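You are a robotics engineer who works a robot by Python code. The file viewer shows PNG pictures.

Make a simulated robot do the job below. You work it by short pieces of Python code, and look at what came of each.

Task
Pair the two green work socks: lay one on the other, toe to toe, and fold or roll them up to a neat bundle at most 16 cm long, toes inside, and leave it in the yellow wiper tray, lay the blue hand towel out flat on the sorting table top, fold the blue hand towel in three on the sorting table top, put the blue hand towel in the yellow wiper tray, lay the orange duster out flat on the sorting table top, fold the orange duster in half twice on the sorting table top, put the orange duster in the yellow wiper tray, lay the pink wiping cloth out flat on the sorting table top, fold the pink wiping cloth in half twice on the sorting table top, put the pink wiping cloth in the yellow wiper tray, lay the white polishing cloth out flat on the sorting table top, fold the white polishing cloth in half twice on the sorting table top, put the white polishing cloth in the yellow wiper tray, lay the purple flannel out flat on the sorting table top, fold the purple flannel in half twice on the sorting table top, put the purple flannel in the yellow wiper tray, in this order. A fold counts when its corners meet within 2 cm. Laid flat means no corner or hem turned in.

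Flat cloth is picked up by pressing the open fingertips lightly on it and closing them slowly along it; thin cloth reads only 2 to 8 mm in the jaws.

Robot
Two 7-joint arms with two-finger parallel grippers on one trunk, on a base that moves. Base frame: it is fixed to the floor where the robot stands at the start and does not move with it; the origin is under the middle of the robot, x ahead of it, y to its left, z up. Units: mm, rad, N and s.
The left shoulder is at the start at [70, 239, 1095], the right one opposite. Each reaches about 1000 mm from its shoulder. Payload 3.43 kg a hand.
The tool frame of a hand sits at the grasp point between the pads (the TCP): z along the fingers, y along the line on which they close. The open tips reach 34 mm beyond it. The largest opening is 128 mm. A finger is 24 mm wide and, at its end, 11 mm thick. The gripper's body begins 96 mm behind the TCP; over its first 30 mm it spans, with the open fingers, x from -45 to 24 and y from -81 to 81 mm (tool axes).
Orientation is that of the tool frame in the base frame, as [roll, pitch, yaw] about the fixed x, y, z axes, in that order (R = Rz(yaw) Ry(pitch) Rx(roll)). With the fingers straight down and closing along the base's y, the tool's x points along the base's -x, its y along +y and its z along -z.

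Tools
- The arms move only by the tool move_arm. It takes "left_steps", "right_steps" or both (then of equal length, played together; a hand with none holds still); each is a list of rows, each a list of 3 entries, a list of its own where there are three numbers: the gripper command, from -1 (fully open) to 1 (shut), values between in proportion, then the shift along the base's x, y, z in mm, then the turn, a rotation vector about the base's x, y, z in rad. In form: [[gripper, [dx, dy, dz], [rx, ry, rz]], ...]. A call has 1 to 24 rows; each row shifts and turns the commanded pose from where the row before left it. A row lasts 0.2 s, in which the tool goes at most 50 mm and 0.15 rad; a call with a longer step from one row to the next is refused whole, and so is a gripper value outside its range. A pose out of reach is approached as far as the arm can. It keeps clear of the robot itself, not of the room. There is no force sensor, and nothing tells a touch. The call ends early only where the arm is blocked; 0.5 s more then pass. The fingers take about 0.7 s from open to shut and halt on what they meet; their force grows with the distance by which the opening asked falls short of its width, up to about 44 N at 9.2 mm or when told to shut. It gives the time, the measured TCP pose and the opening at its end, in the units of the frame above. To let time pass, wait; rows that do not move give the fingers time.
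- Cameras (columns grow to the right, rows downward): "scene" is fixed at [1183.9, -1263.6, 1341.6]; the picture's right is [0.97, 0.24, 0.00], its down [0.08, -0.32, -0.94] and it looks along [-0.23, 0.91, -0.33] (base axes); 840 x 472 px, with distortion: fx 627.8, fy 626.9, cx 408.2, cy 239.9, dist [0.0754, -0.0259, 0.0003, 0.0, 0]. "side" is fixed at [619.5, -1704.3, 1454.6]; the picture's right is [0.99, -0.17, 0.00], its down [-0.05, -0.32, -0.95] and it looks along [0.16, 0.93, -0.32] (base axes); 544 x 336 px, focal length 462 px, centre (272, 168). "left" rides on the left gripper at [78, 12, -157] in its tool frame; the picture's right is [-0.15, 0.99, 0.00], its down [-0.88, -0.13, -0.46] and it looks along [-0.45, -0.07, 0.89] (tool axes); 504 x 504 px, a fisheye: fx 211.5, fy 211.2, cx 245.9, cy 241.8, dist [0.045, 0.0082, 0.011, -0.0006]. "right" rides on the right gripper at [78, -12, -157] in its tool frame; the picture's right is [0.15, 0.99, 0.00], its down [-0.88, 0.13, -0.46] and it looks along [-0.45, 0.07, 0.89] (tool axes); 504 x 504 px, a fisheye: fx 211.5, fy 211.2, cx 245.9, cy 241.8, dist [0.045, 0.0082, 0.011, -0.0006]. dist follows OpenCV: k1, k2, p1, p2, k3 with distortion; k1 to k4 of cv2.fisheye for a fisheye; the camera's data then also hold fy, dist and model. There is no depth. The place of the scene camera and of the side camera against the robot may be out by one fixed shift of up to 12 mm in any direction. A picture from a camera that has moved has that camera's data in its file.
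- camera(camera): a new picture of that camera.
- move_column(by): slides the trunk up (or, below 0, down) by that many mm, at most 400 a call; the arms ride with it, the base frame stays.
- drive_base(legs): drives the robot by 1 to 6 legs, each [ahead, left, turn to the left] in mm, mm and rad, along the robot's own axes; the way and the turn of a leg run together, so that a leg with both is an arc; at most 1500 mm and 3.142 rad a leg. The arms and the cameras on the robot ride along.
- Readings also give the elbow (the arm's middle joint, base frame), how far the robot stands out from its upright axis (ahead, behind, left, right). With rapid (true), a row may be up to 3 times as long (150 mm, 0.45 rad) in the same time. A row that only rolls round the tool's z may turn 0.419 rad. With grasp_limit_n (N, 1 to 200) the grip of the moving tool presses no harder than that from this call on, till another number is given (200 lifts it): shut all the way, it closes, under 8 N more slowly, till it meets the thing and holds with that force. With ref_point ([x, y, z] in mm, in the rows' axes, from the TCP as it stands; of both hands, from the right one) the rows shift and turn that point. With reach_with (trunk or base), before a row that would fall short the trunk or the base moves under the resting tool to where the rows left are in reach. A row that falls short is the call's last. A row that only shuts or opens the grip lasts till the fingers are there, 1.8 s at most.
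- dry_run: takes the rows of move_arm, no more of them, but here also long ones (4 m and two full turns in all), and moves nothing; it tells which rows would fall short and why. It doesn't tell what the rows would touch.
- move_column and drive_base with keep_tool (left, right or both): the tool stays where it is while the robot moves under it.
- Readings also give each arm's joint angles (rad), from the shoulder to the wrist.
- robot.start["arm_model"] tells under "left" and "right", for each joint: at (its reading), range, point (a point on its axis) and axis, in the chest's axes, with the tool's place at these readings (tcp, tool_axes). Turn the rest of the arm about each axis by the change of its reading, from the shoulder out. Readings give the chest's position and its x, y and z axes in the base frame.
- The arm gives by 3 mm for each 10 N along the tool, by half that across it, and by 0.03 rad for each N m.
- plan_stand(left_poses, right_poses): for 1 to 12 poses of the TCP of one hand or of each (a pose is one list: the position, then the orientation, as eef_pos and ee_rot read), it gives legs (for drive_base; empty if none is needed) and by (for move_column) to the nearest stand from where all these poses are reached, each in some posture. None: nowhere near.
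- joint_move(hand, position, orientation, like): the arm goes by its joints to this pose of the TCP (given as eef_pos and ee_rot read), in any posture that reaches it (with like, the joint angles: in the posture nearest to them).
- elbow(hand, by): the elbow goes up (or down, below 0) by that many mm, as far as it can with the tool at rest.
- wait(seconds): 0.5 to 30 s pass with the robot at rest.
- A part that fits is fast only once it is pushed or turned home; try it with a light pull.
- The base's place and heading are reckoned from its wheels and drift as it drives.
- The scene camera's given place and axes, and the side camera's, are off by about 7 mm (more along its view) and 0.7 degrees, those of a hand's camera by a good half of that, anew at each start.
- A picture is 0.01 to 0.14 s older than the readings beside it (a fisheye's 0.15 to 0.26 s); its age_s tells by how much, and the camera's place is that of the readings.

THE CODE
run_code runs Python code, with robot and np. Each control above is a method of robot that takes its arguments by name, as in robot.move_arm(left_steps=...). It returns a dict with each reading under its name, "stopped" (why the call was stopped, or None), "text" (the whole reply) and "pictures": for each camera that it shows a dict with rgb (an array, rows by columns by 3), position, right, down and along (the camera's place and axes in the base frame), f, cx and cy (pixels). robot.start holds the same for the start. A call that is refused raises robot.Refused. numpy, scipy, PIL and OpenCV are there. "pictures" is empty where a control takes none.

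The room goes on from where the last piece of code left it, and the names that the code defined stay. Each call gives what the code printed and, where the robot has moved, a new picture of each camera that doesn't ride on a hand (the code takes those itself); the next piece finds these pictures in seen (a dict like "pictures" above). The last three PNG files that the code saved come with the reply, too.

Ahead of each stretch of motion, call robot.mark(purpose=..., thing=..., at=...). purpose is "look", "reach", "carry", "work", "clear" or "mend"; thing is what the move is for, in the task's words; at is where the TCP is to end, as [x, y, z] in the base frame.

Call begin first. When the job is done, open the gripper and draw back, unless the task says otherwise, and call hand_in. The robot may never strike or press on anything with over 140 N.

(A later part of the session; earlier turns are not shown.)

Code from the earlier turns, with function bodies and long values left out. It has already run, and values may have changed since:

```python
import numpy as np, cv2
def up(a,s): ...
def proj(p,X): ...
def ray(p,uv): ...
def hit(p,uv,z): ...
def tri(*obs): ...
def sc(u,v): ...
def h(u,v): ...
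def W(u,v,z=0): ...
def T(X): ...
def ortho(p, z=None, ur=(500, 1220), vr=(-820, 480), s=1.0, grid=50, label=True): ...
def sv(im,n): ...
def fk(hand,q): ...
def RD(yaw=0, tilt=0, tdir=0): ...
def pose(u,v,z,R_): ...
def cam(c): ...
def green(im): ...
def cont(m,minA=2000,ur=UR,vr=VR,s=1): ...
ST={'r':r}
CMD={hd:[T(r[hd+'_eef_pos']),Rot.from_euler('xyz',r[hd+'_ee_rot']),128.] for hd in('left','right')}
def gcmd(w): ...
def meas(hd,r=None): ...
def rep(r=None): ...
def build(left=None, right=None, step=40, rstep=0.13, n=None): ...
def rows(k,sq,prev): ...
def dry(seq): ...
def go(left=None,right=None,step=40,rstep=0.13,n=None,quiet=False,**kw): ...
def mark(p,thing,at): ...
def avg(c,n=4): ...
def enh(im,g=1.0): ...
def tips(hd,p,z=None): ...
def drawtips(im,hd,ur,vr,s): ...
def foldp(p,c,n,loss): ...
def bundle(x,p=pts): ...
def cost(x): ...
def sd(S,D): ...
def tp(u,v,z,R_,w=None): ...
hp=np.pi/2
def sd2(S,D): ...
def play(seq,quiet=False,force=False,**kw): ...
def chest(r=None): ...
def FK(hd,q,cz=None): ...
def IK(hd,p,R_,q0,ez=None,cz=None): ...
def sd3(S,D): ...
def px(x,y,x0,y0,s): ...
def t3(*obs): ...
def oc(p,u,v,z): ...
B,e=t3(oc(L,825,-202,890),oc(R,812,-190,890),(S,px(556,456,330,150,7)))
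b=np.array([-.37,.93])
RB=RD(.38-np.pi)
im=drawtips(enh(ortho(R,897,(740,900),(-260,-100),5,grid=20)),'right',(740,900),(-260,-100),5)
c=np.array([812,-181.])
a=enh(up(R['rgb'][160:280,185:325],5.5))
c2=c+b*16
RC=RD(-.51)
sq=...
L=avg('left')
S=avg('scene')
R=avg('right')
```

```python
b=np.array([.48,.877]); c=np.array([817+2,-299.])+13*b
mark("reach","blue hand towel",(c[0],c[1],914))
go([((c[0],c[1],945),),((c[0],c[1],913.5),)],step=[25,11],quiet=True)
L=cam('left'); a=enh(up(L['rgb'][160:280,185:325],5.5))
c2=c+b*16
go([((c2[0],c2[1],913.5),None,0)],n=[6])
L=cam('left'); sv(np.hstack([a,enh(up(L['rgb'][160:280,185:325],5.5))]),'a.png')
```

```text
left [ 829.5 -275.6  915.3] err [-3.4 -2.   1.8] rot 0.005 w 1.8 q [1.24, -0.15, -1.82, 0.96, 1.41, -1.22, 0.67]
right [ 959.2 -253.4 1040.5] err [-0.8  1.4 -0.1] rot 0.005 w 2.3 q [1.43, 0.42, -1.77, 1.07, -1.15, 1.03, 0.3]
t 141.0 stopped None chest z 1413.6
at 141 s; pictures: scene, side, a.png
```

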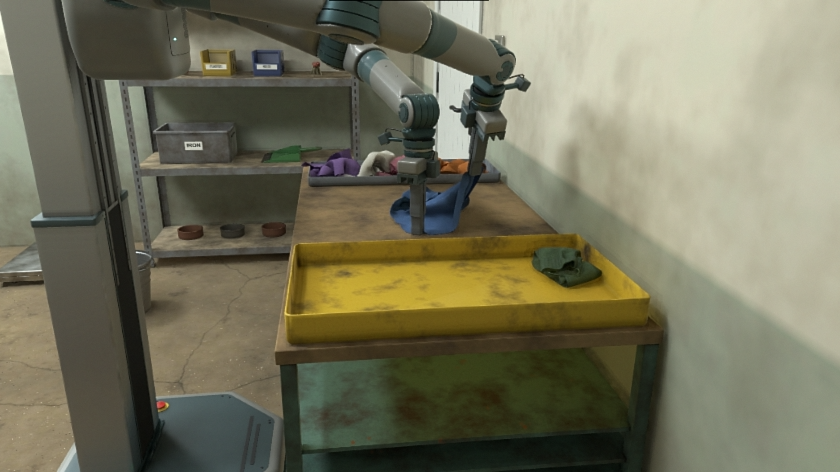

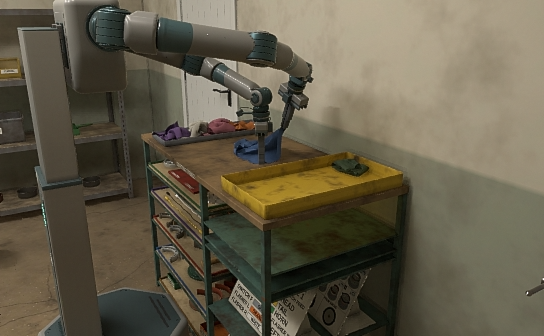

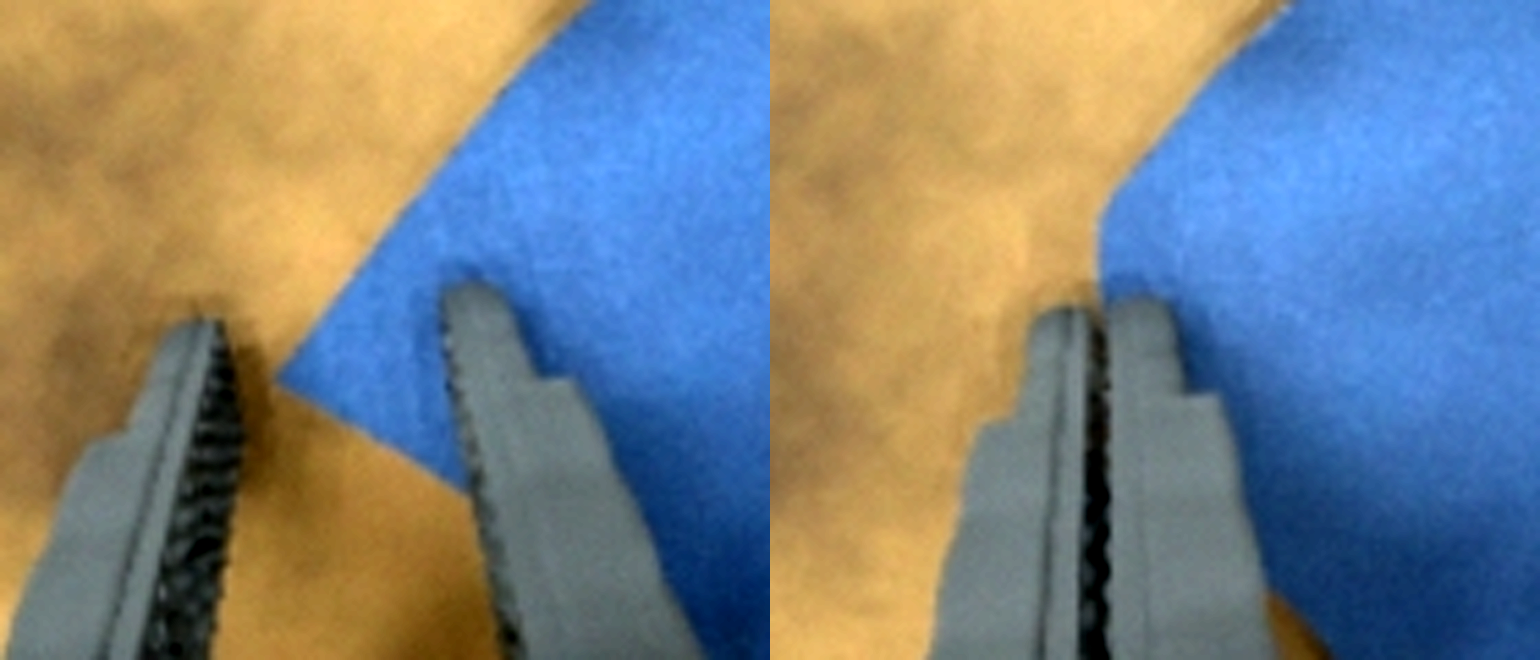

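```python
mark("work","blue hand towel",(915,-32,1350))
yl=-2.356; yr=-3.927
sq=build([tp(828,-255,970,RD(-.7)),tp(845,-140,1100,RD(-1.4,.1)),tp(895,-50,1220,RD(-2.0,.3)),tp(925,-32,1320,RD(yl,.45))],
         [tp(965,-250,1045,RD(-3.1,.4,hp)),tp(955,-270,1140,RD(-3.4,.3,1.0)),tp(930,-255,1230,RD(-3.7,.35,.4)),tp(925,-247,1320,RD(yr,.45))],step=25)
play(sq)
L=avg('left');S=avg('scene');R=avg('right');D=avg('side')
sv(np.hstack([up(L['rgb'],1.6),up(R['rgb'],1.6)]),'a.png')
sv(np.hstack([enh(up(S['rgb'][0:250,360:540],4)),enh(cv2.resize(D['rgb'][10:170,210:330],(750,1000),interpolation=cv2.INTER_CUBIC))]),'b.png')
```

```text
left [ 906.1  -31.9 1350.5] err [-4.1  0.1 -0.1] rot 0.005 w 1.7 q [1.93, 0.48, -1.68, 1.71, 1.47, -1.43, -1.11]
right [ 911.6 -243.4 1351.2] err [1.4 3.6 0.6] rot 0.007 w 2.4 q [2.15, 0.42, -2.01, 1.69, -1.49, 1.18, 2.01]
t 146.0 stopped None chest z 1412.7
at 147 s; pictures: scene, side, a.png, b.png
```

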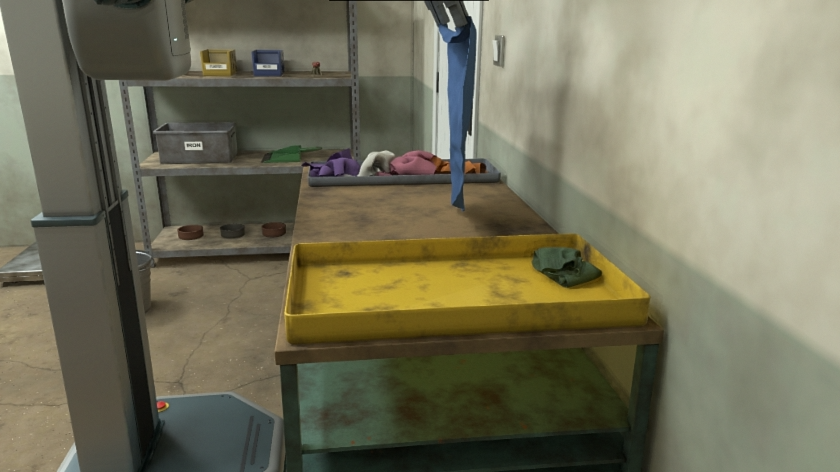

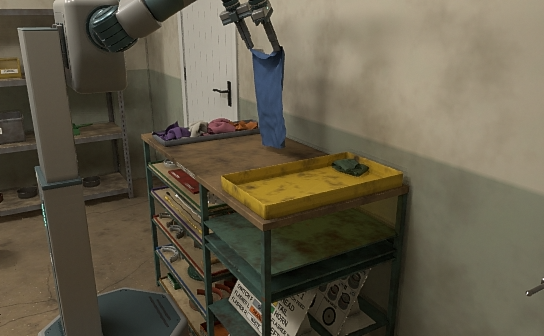

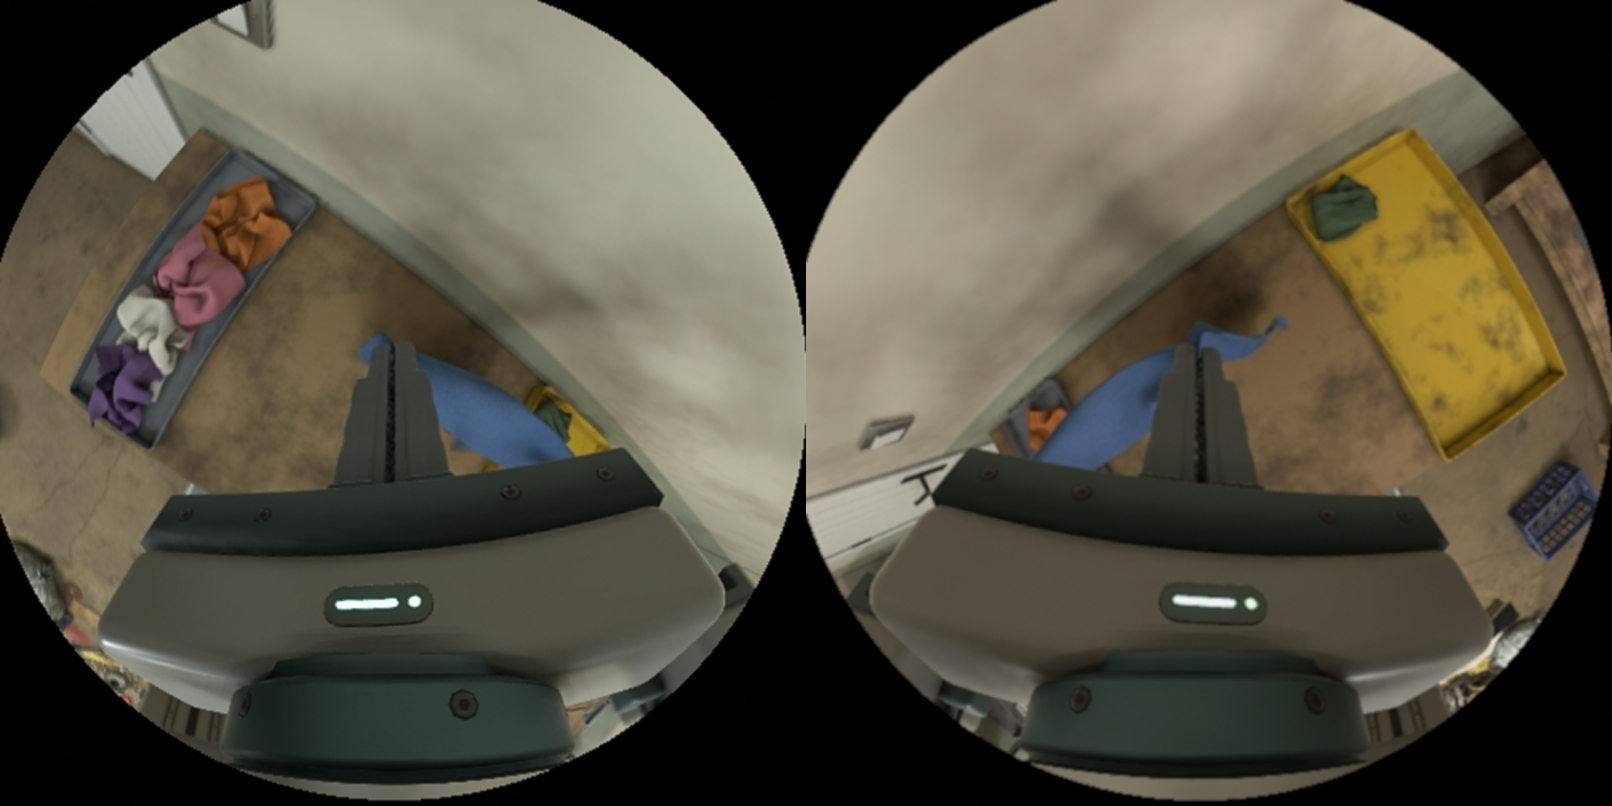

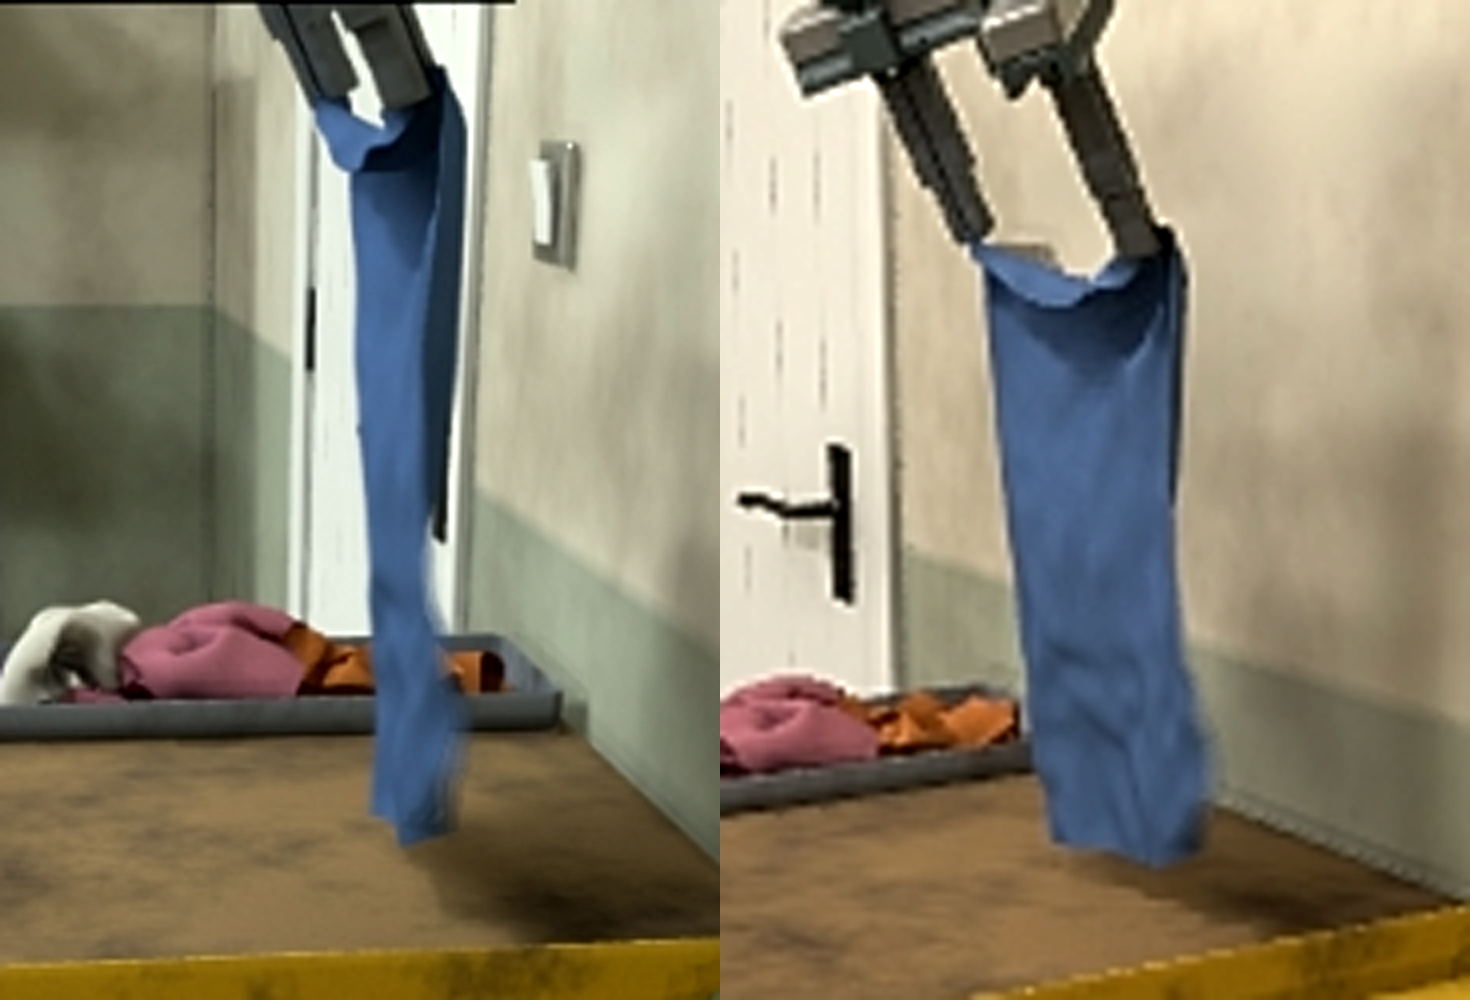

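```python
def pair(u,z,sep,tilt,td,vc=-140,w=None,yaws=None):
    y1,y2=yaws or (yl,yr)
    return tp(u,vc+sep/2,z,RD(y1,tilt,-td),w),tp(u,vc-sep/2,z,RD(y2,tilt,td),w)
def go2(ps,**kw): return go([p[0] for p in ps],[p[1] for p in ps],**kw)
mark("work","blue hand towel",(595,-10,920))
go2([pair(1010,1315,236,.5,0),pair(1020,1290,236,.5,0),pair(985,1262,236,.5,0),pair(800,1080,236,.5,.4),pair(650,935,236,.55,.78),pair(607,893,236,.6,.78)],step=[22,14,18,26,24,16])
L=avg('left');S=avg('scene');R=avg('right');D=avg('side')
def top(p,z=884,ur=(530,1080),vr=(-340,60),s=1.9): return enh(ortho(p,z,ur,vr,s,grid=20 if s>2.3 else 50))
sv(np.hstack([top(L),top(R)]),'a.png')
def scn(S): return enh(up(S['rgb'][150:250,280:540],5.5))
sv(scn(S),'b.png')
```

```text
left [590.2  -9.4 920.8] err [-3.1 -0.9 -0.3] rot 0.007 w 1.7 q [0.93, 0.86, -1.96, 2.35, 0.06, -1.02, -0.42]
right [ 592.6 -268.1  921.6] err [-0.7  3.4  0.5] rot 0.005 w 2.4 q [0.34, 0.86, -1.21, 2.35, -2.87, 1.1, 2.17]
t 155.2 stopped None chest z 1414.4
at 155 s; pictures: scene, side, a.png, b.png
```

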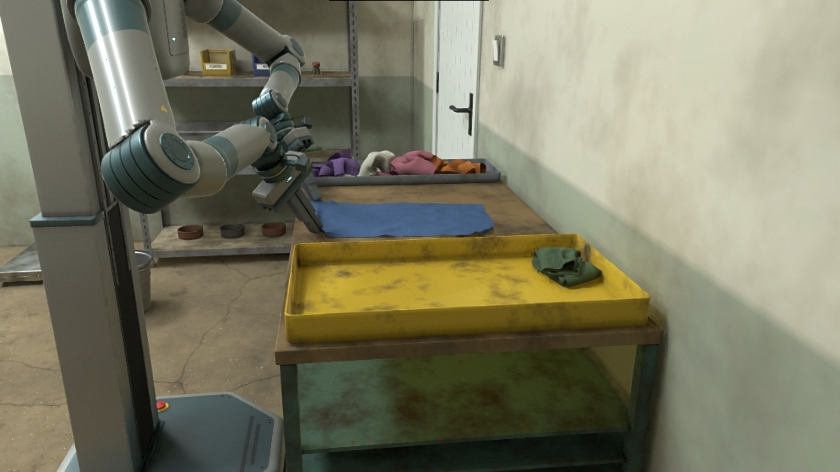

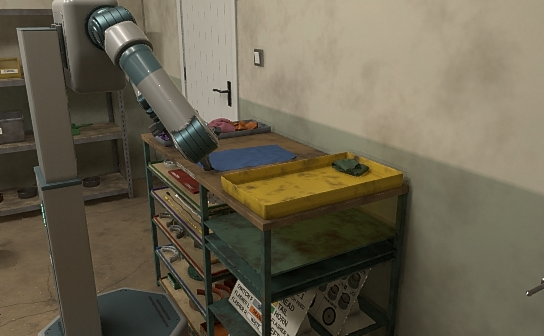

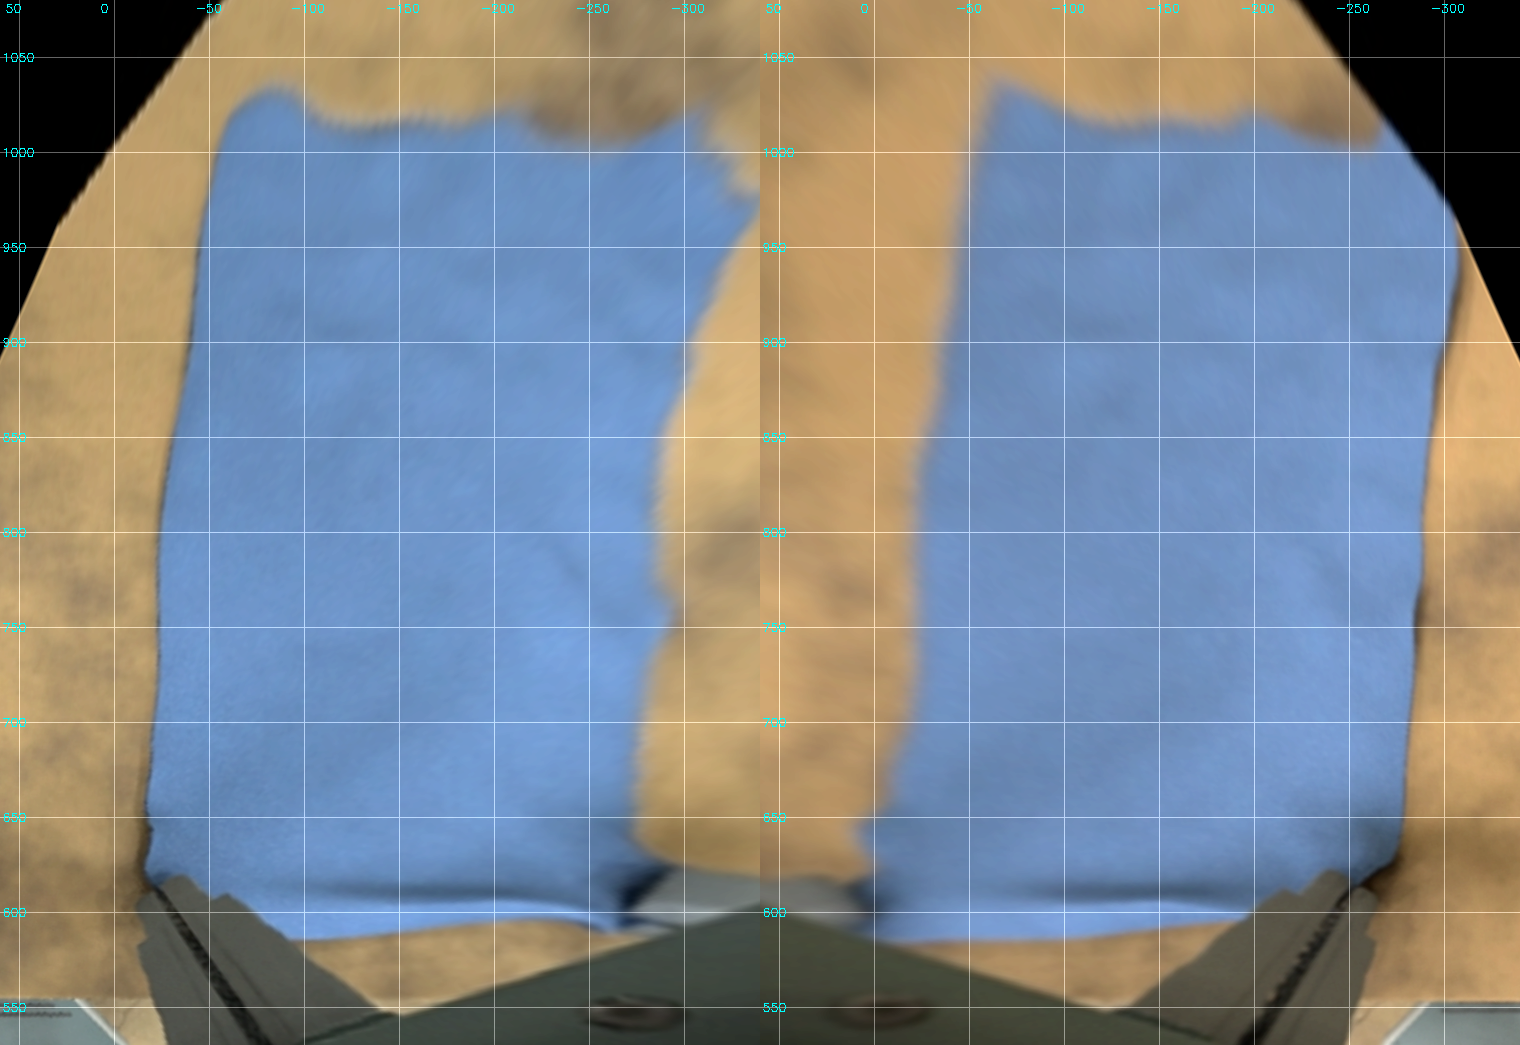

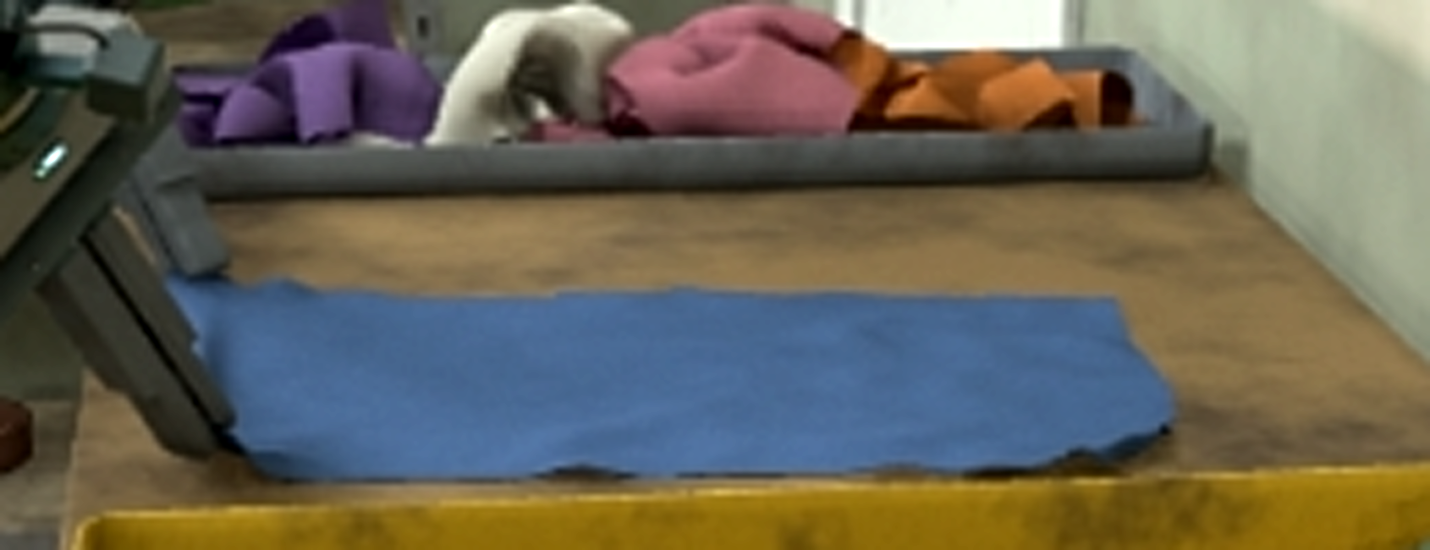

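```python
print(T(ST['r']['right_elbow']),T(ST['r']['left_elbow']))
mark("mend","blue hand towel",(1025,-22,1345))
go2([pair(660,950,236,.5,.7),pair(820,1105,236,.45,.3),pair(1000,1285,236,.5,0),pair(1050,1318,236,.55,0)],step=[22,30,30,16])
S=cam('scene');D=cam('side')
sv(np.hstack([enh(up(S['rgb'][0:250,400:580],4)),enh(cv2.resize(D['rgb'][10:170,230:350],(750,1000),interpolation=cv2.INTER_CUBIC))]),'b.png')
```

```text
[ 391.96352679 -679.64488791 1132.8       ] [ 515.50456835  403.34664994 1222.3       ]
left [1028.9  -22.7 1345.8] err [-3.3 -0.7 -1.2] rot 0.007 w 1.7 q [1.84, 0.38, -1.68, 1.34, 1.36, -1.31, -1.35]
right [1032.6 -254.7 1347. ] err [0.4 3.3 0. ] rot 0.008 w 2.4 q [1.5, 0.3, -1.03, 1.31, -2.23, 1.69, 1.59]
t 161.6 stopped None chest z 1416.1
at 162 s; pictures: scene, side, b.png
```

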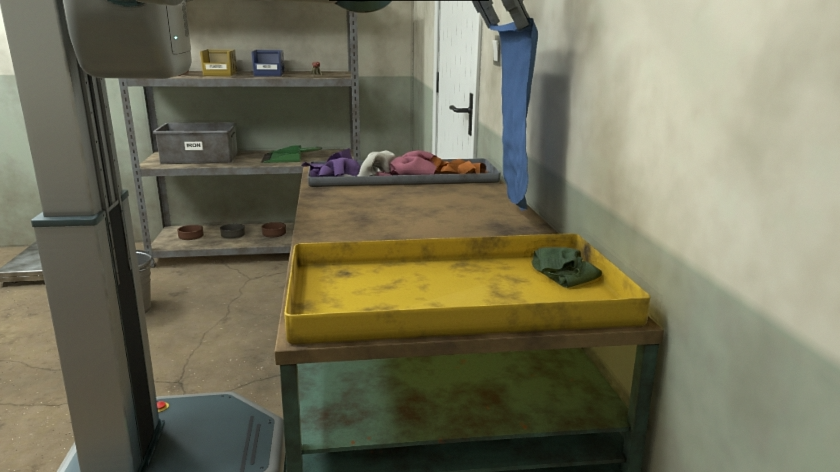

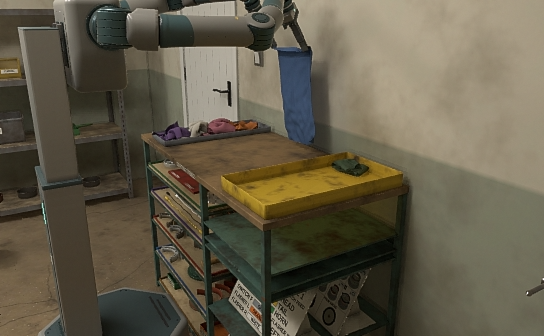

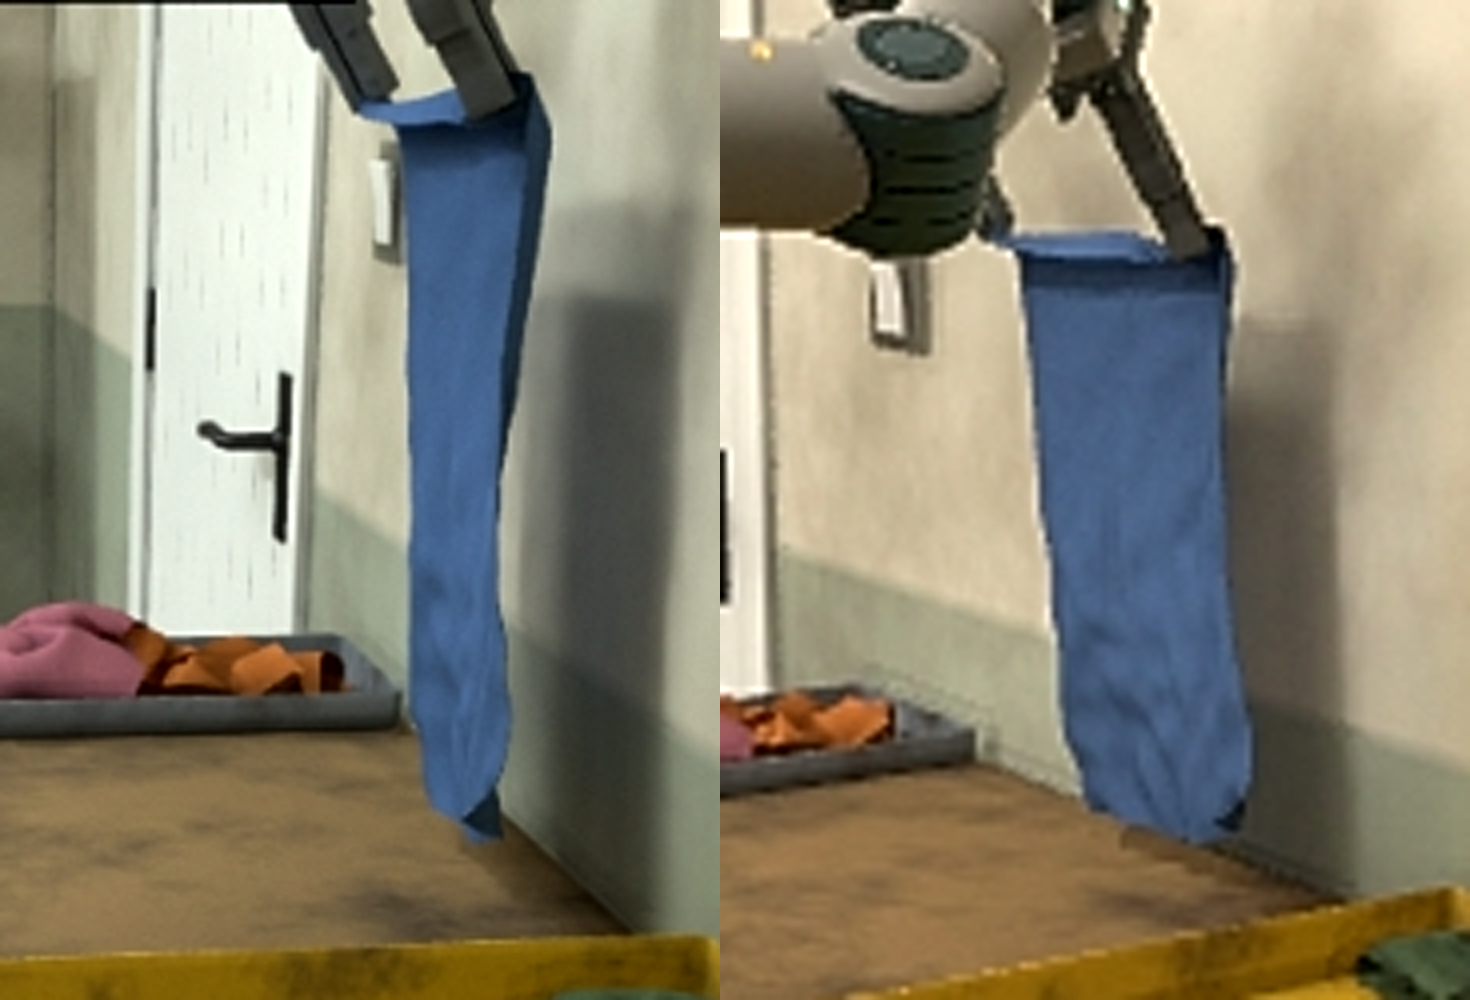

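```python
import time
ims=[]
for i in range(3):
    S=cam('scene');D=cam('side')
    ims.append(np.vstack([enh(up(S['rgb'][150:225,485:550],7)),enh(cv2.resize(D['rgb'][110:155,280:322],(455,487),interpolation=cv2.INTER_CUBIC))]))
    time.sleep(0.7)
sv(np.hstack(ims),'b.png')
```

```text
at 164 s; pictures: b.png
```

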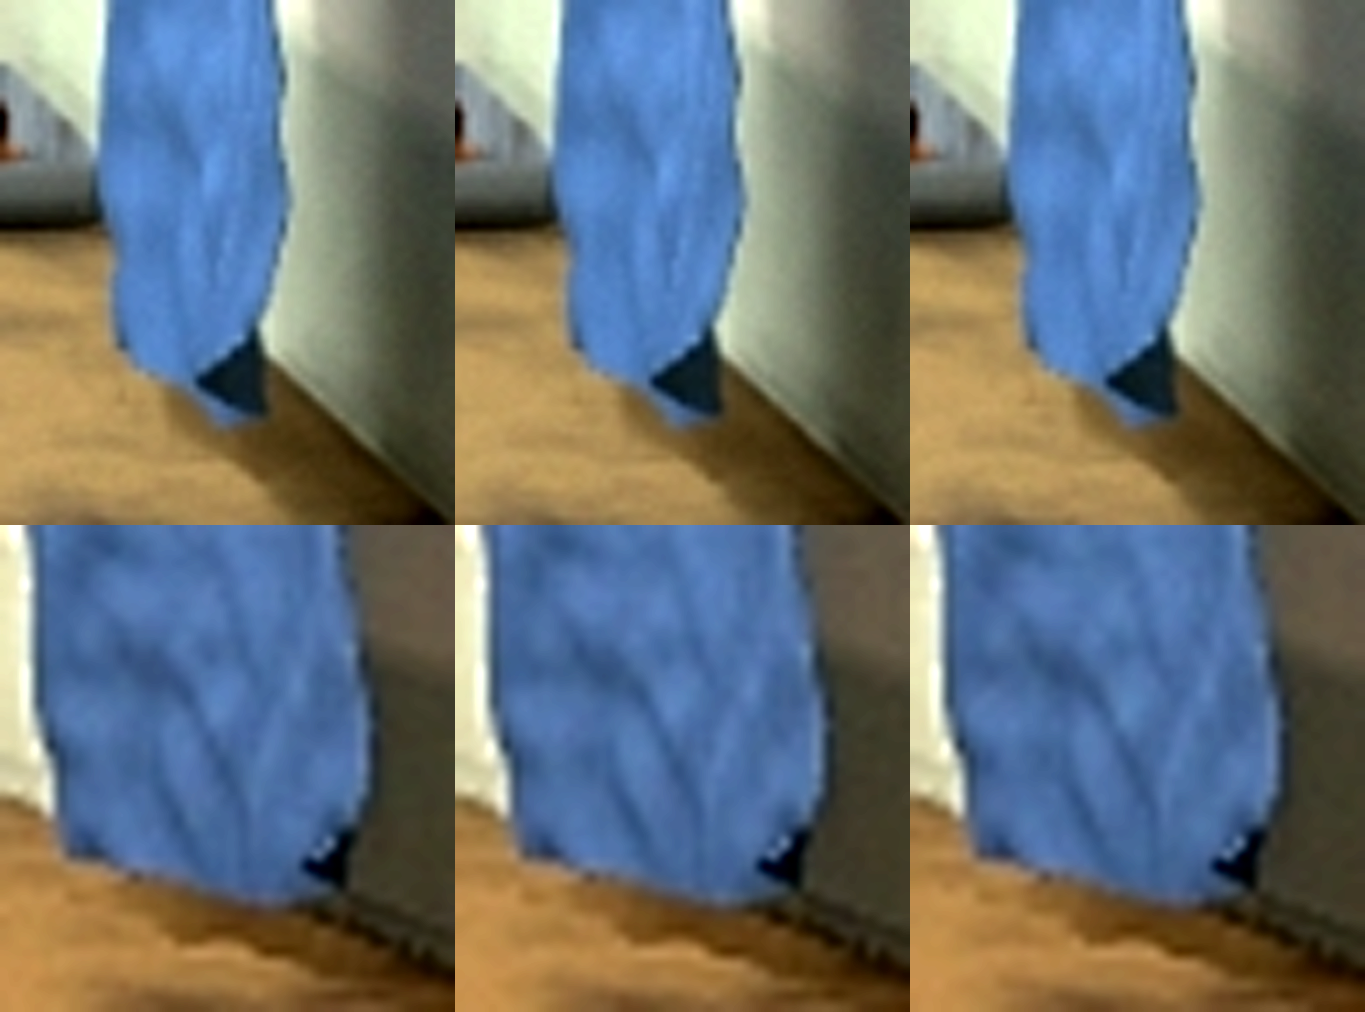

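```python
Y1=(-1.9,-4.38); Y2=(-1.2,-5.05); Y3=(-0.9,-5.2)
ps=[pair(800,1325,234,.35,0,yaws=Y1),pair(575,1322,234,.15,0,yaws=(-1.57,-4.71))]
ps2=[pair(630,1290,236,.15,0,yaws=(-1.57,-4.71)),pair(800,1115,236,.15,0,yaws=Y2),pair(960,945,236,.2,0,yaws=Y3),pair(1000,890,236,.2,0,yaws=Y3)]
print(dry(build([p[0] for p in ps+ps2],[p[1] for p in ps+ps2],step=30)))
```

```text
right hand would fall short: row 15, 16, 17, 18, 19, 20, 21, 22 (row 15: joint 3, 7 at its end (1 is at the shoulder); short by 37.0 mm and 0.052 rad; another posture of the arm reaches the last pose; with reach_with the robot looks for a place from which the rows are in reach)
at 164 s; pictures: scene, side
```

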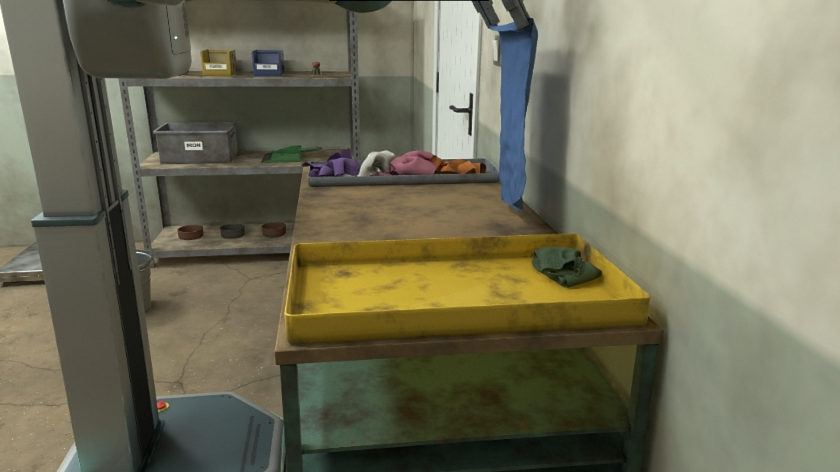

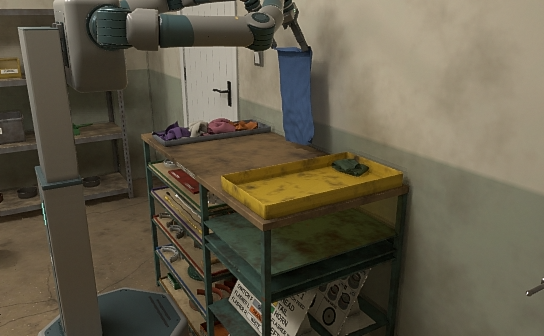

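```python
Y0=(-2.2,-4.0); Y2=(-1.7,-4.45); Y3=(-1.1,-5.0)
ps=[pair(800,1325,234,.35,0,yaws=Y0),pair(578,1322,234,.15,0,yaws=Y0)]
ps2=[pair(632,1290,236,.15,0,yaws=Y0),pair(800,1115,236,.15,0,yaws=Y2),pair(960,945,236,.2,0,yaws=Y3),pair(1000,890,236,.2,0,yaws=Y3)]
t=dry(build([p[0] for p in ps+ps2],[p[1] for p in ps+ps2],step=30)); print(t)
assert 'every' in t
mark("mend","blue hand towel",(993,-22,923))
go2(ps,step=[32,24],quiet=True)
S=cam('scene');D=cam('side')
sv(np.hstack([enh(up(S['rgb'][0:250,220:400],4)),enh(cv2.resize(D['rgb'][10:190,130:250],(667,1000),interpolation=cv2.INTER_CUBIC))]),'c.png')
```

```text
every row is in reach
at 169 s; pictures: scene, side, c.png
```

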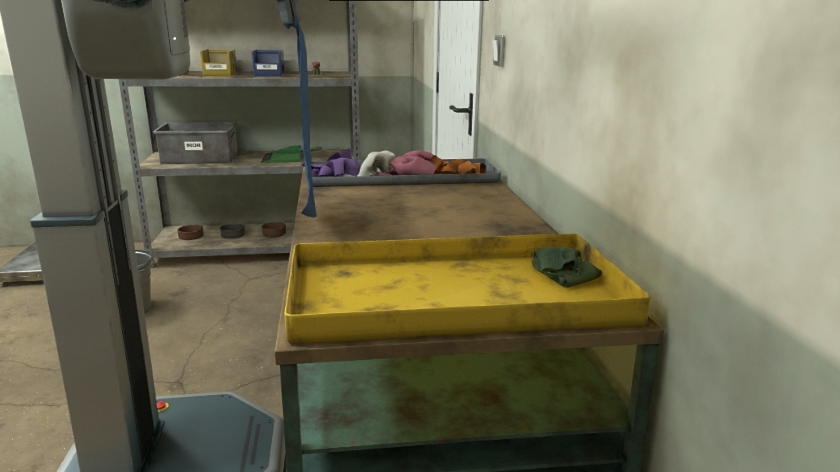

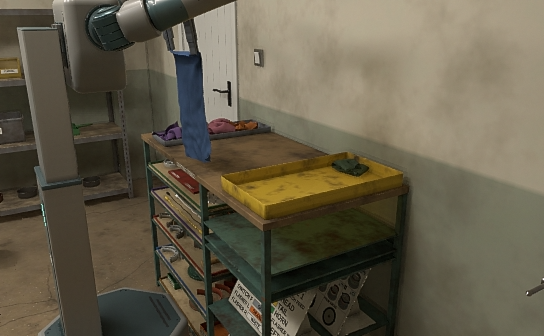

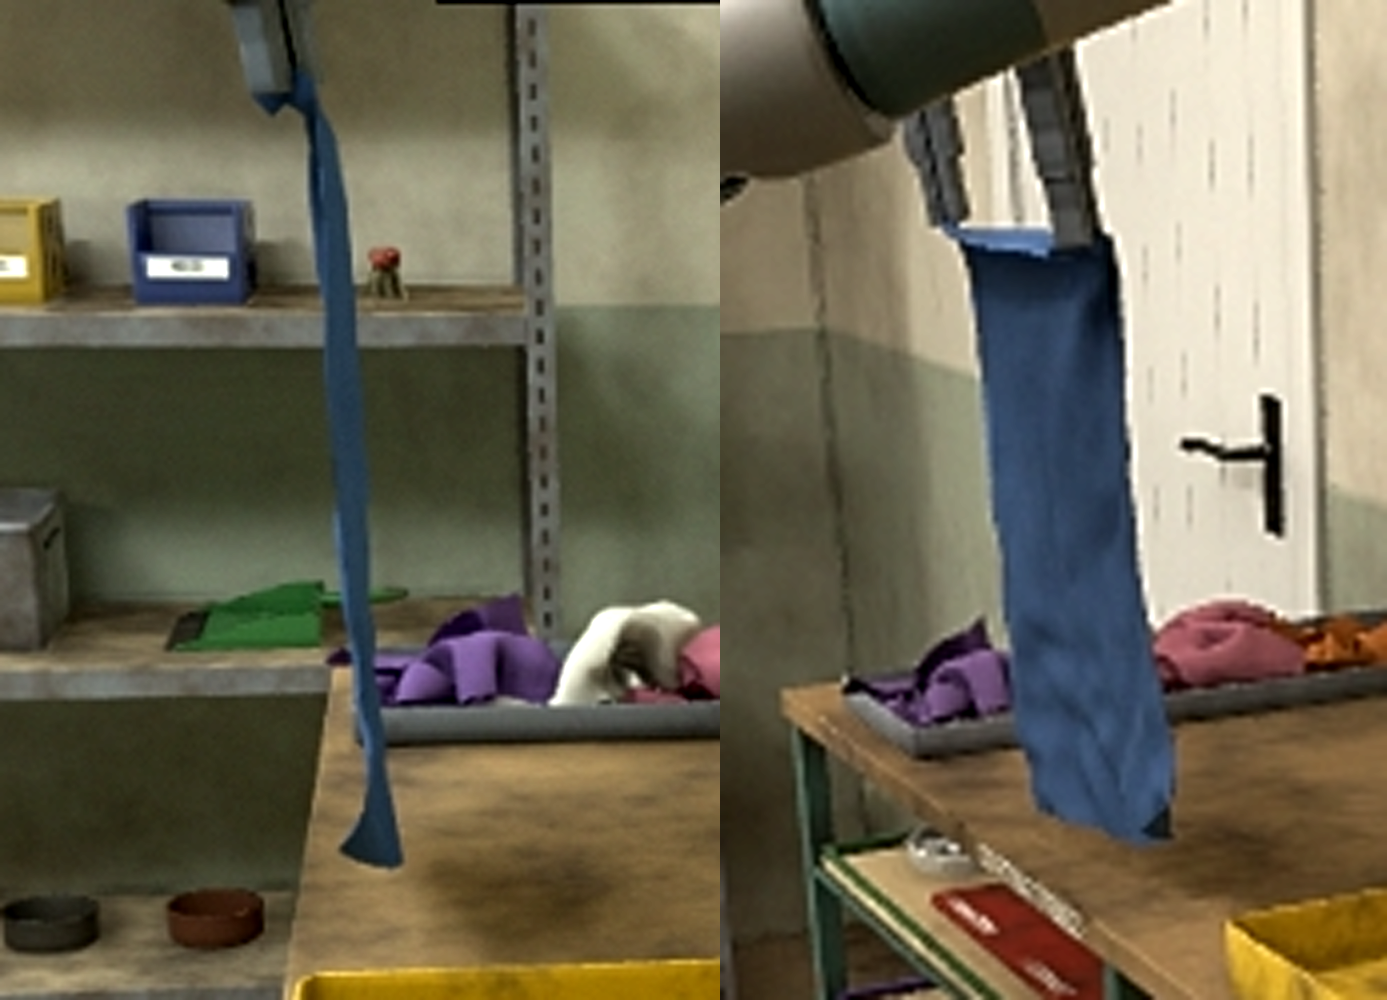

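```python
mark("work","blue hand towel",(993,-22,923))
go2([pair(548,1305,236,.12,0,yaws=Y0),pair(600,1272,236,.15,0,yaws=Y0),pair(800,1082,236,.15,0,yaws=Y2),pair(965,935,236,.2,0,yaws=Y3),pair(1000,889,236,.2,0,yaws=Y3)],step=[14,18,26,24,16])
L=avg('left');S=avg('scene');R=avg('right');D=avg('side')
sv(np.hstack([top(L),top(R)]),'a.png'); sv(scn(S),'b.png')
```

```text
PROBLEM t: 171.0
left_eef_pos: [519.4, 177.7, 1343.5]
left_ee_rot: [3.037, -0.072, 1.318]
left_gripper_width: 1.7
left_joint angles: [2.112, 0.56, -1.489, 2.52, 2.016, -1.459, -0.25]
left_elbow: [455.4, 500.1, 1612.3]
left hand out of reach, approached as far as the arm can: row 3 (row 3: joint 4 at its end (1 is at the shoulder); short by 8.0 mm and 0.0 rad)
right_eef_pos: [601.3, -39.5, 1340.2]
right_ee_rot: [-3.058, -0.077, -0.492]
right_gripper_width: 2.4
right_joint angles: [1.944, 0.534, -1.311, 2.519, -1.122, 1.614, 2.885]
right_elbow: [801.0, -298.8, 1561.9]
left joints allow a turn about the tool's z of: [2.967, -4.014]
right joints allow a turn about the tool's z of: [0.0, 0.0]
trunk travel left (down, up): [-895.0, 45.0]
robot x, y, heading: [248.4, -53.0, 0.371]
stands out: [517.0, 299.0, 511.0, 507.0]
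chest position: [252.1, -50.5, 1414.2]
chest axes: [[0.9315, 0.3637, -0.0035], [-0.3637, 0.9315, -0.0001], [0.0032, 0.0014, 1.0]]
left [ 548.5  -22.7 1343.5] err [-344.4   -0.7  316.3] rot 0.860 w 1.7 q [2.11, 0.56, -1.49, 2.52, 2.02, -1.46, -0.25]
right [ 546.1 -254.8 1340.2] err [-346.8    3.2  313. ] rot 0.782 w 2.4 q [1.94, 0.53, -1.31, 2.52, -1.12, 1.61, 2.88]
t 171.0 stopped None chest z 1414.2
Traceback (most recent call last):
  File "code50", line 5, in go2
    def go2(ps,**kw): return go([p[0] for p in ps],[p[1] for p in ps],**kw)
                             ~~^^^^^^^^^^^^^^^^^^^^^^^^^^^^^^^^^^^^^^^^^^^^
  File "code6", line 71, in go
    def go(left=None,right=None,step=40,rstep=0.13,n=None,quiet=False,**kw): return play(build(left,right,step,rstep,n),quiet,**kw)
                                                                                    ~~~~^^^^^^^^^^^^^^^^^^^^^^^^^^^^^^^^^^^^^^^^^^^
  File "code34", line 7, in play
    return _play(seq,quiet,**kw)
  File "code6", line 68, in play
    raise RuntimeError('stopped')
RuntimeError: stopped
at 171 s; pictures: scene, side
```

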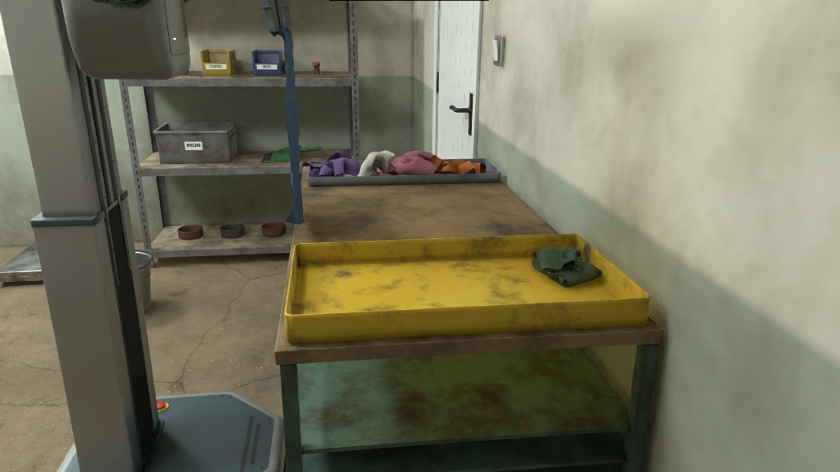

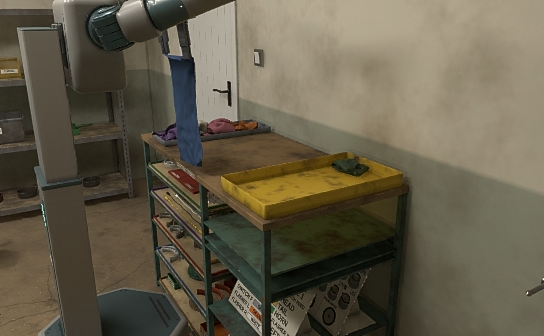

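```python
def dry(seq):
    ks=list(seq); n=len(seq[ks[0]])
    # keep the corners of the path, fill up evenly
    keep={n-1}
    for k in ks:
        P_=np.array([CMD[k][0]]+[s_[0] for s_ in seq[k]]); d=np.diff(P_,axis=0)
        for i in range(n-1):
            if np.linalg.norm(d[i+1]-d[i])>0.5: keep.add(i)
    keep=sorted(keep)[-24:]
    while len(keep)<min(24,n):
        g=np.diff([-1]+keep); j=int(g.argmax())
        if g[j]<2: break
        keep=sorted(keep+[keep[j]-g[j]//2])
    return robot.dry_run(**{k+'_steps':rows(k,[seq[k][i] for i in keep],CMD[k]) for k in ks})['text']
mark("work","blue hand towel",(993,-22,923))
go2([pair(605,1274,233,.15,0,yaws=Y0),pair(800,1082,233,.15,0,yaws=Y2),pair(965,935,233,.2,0,yaws=Y3),pair(1000,889,233,.2,0,yaws=Y3)],step=[18,26,24,16])
L=avg('left');S=avg('scene');R=avg('right');D=avg('side')
sv(np.hstack([top(L),top(R)]),'a.png'); sv(scn(S),'b.png')
```

```text
left [989.8 -23.6 921.3] err [-3.5 -0.1 -1. ] rot 0.007 w 1.7 q [1.28, 0.21, -1.78, 0.9, 1.35, -1.04, -0.3]
right [ 992.1 -256.6  923.4] err [-1.2 -0.1  1.1] rot 0.004 w 2.4 q [1.2, 0.23, -1.59, 0.92, -1.95, 1.13, 2.64]
t 178.7 stopped None chest z 1414.9
at 179 s; pictures: scene, side, a.png, b.png
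```

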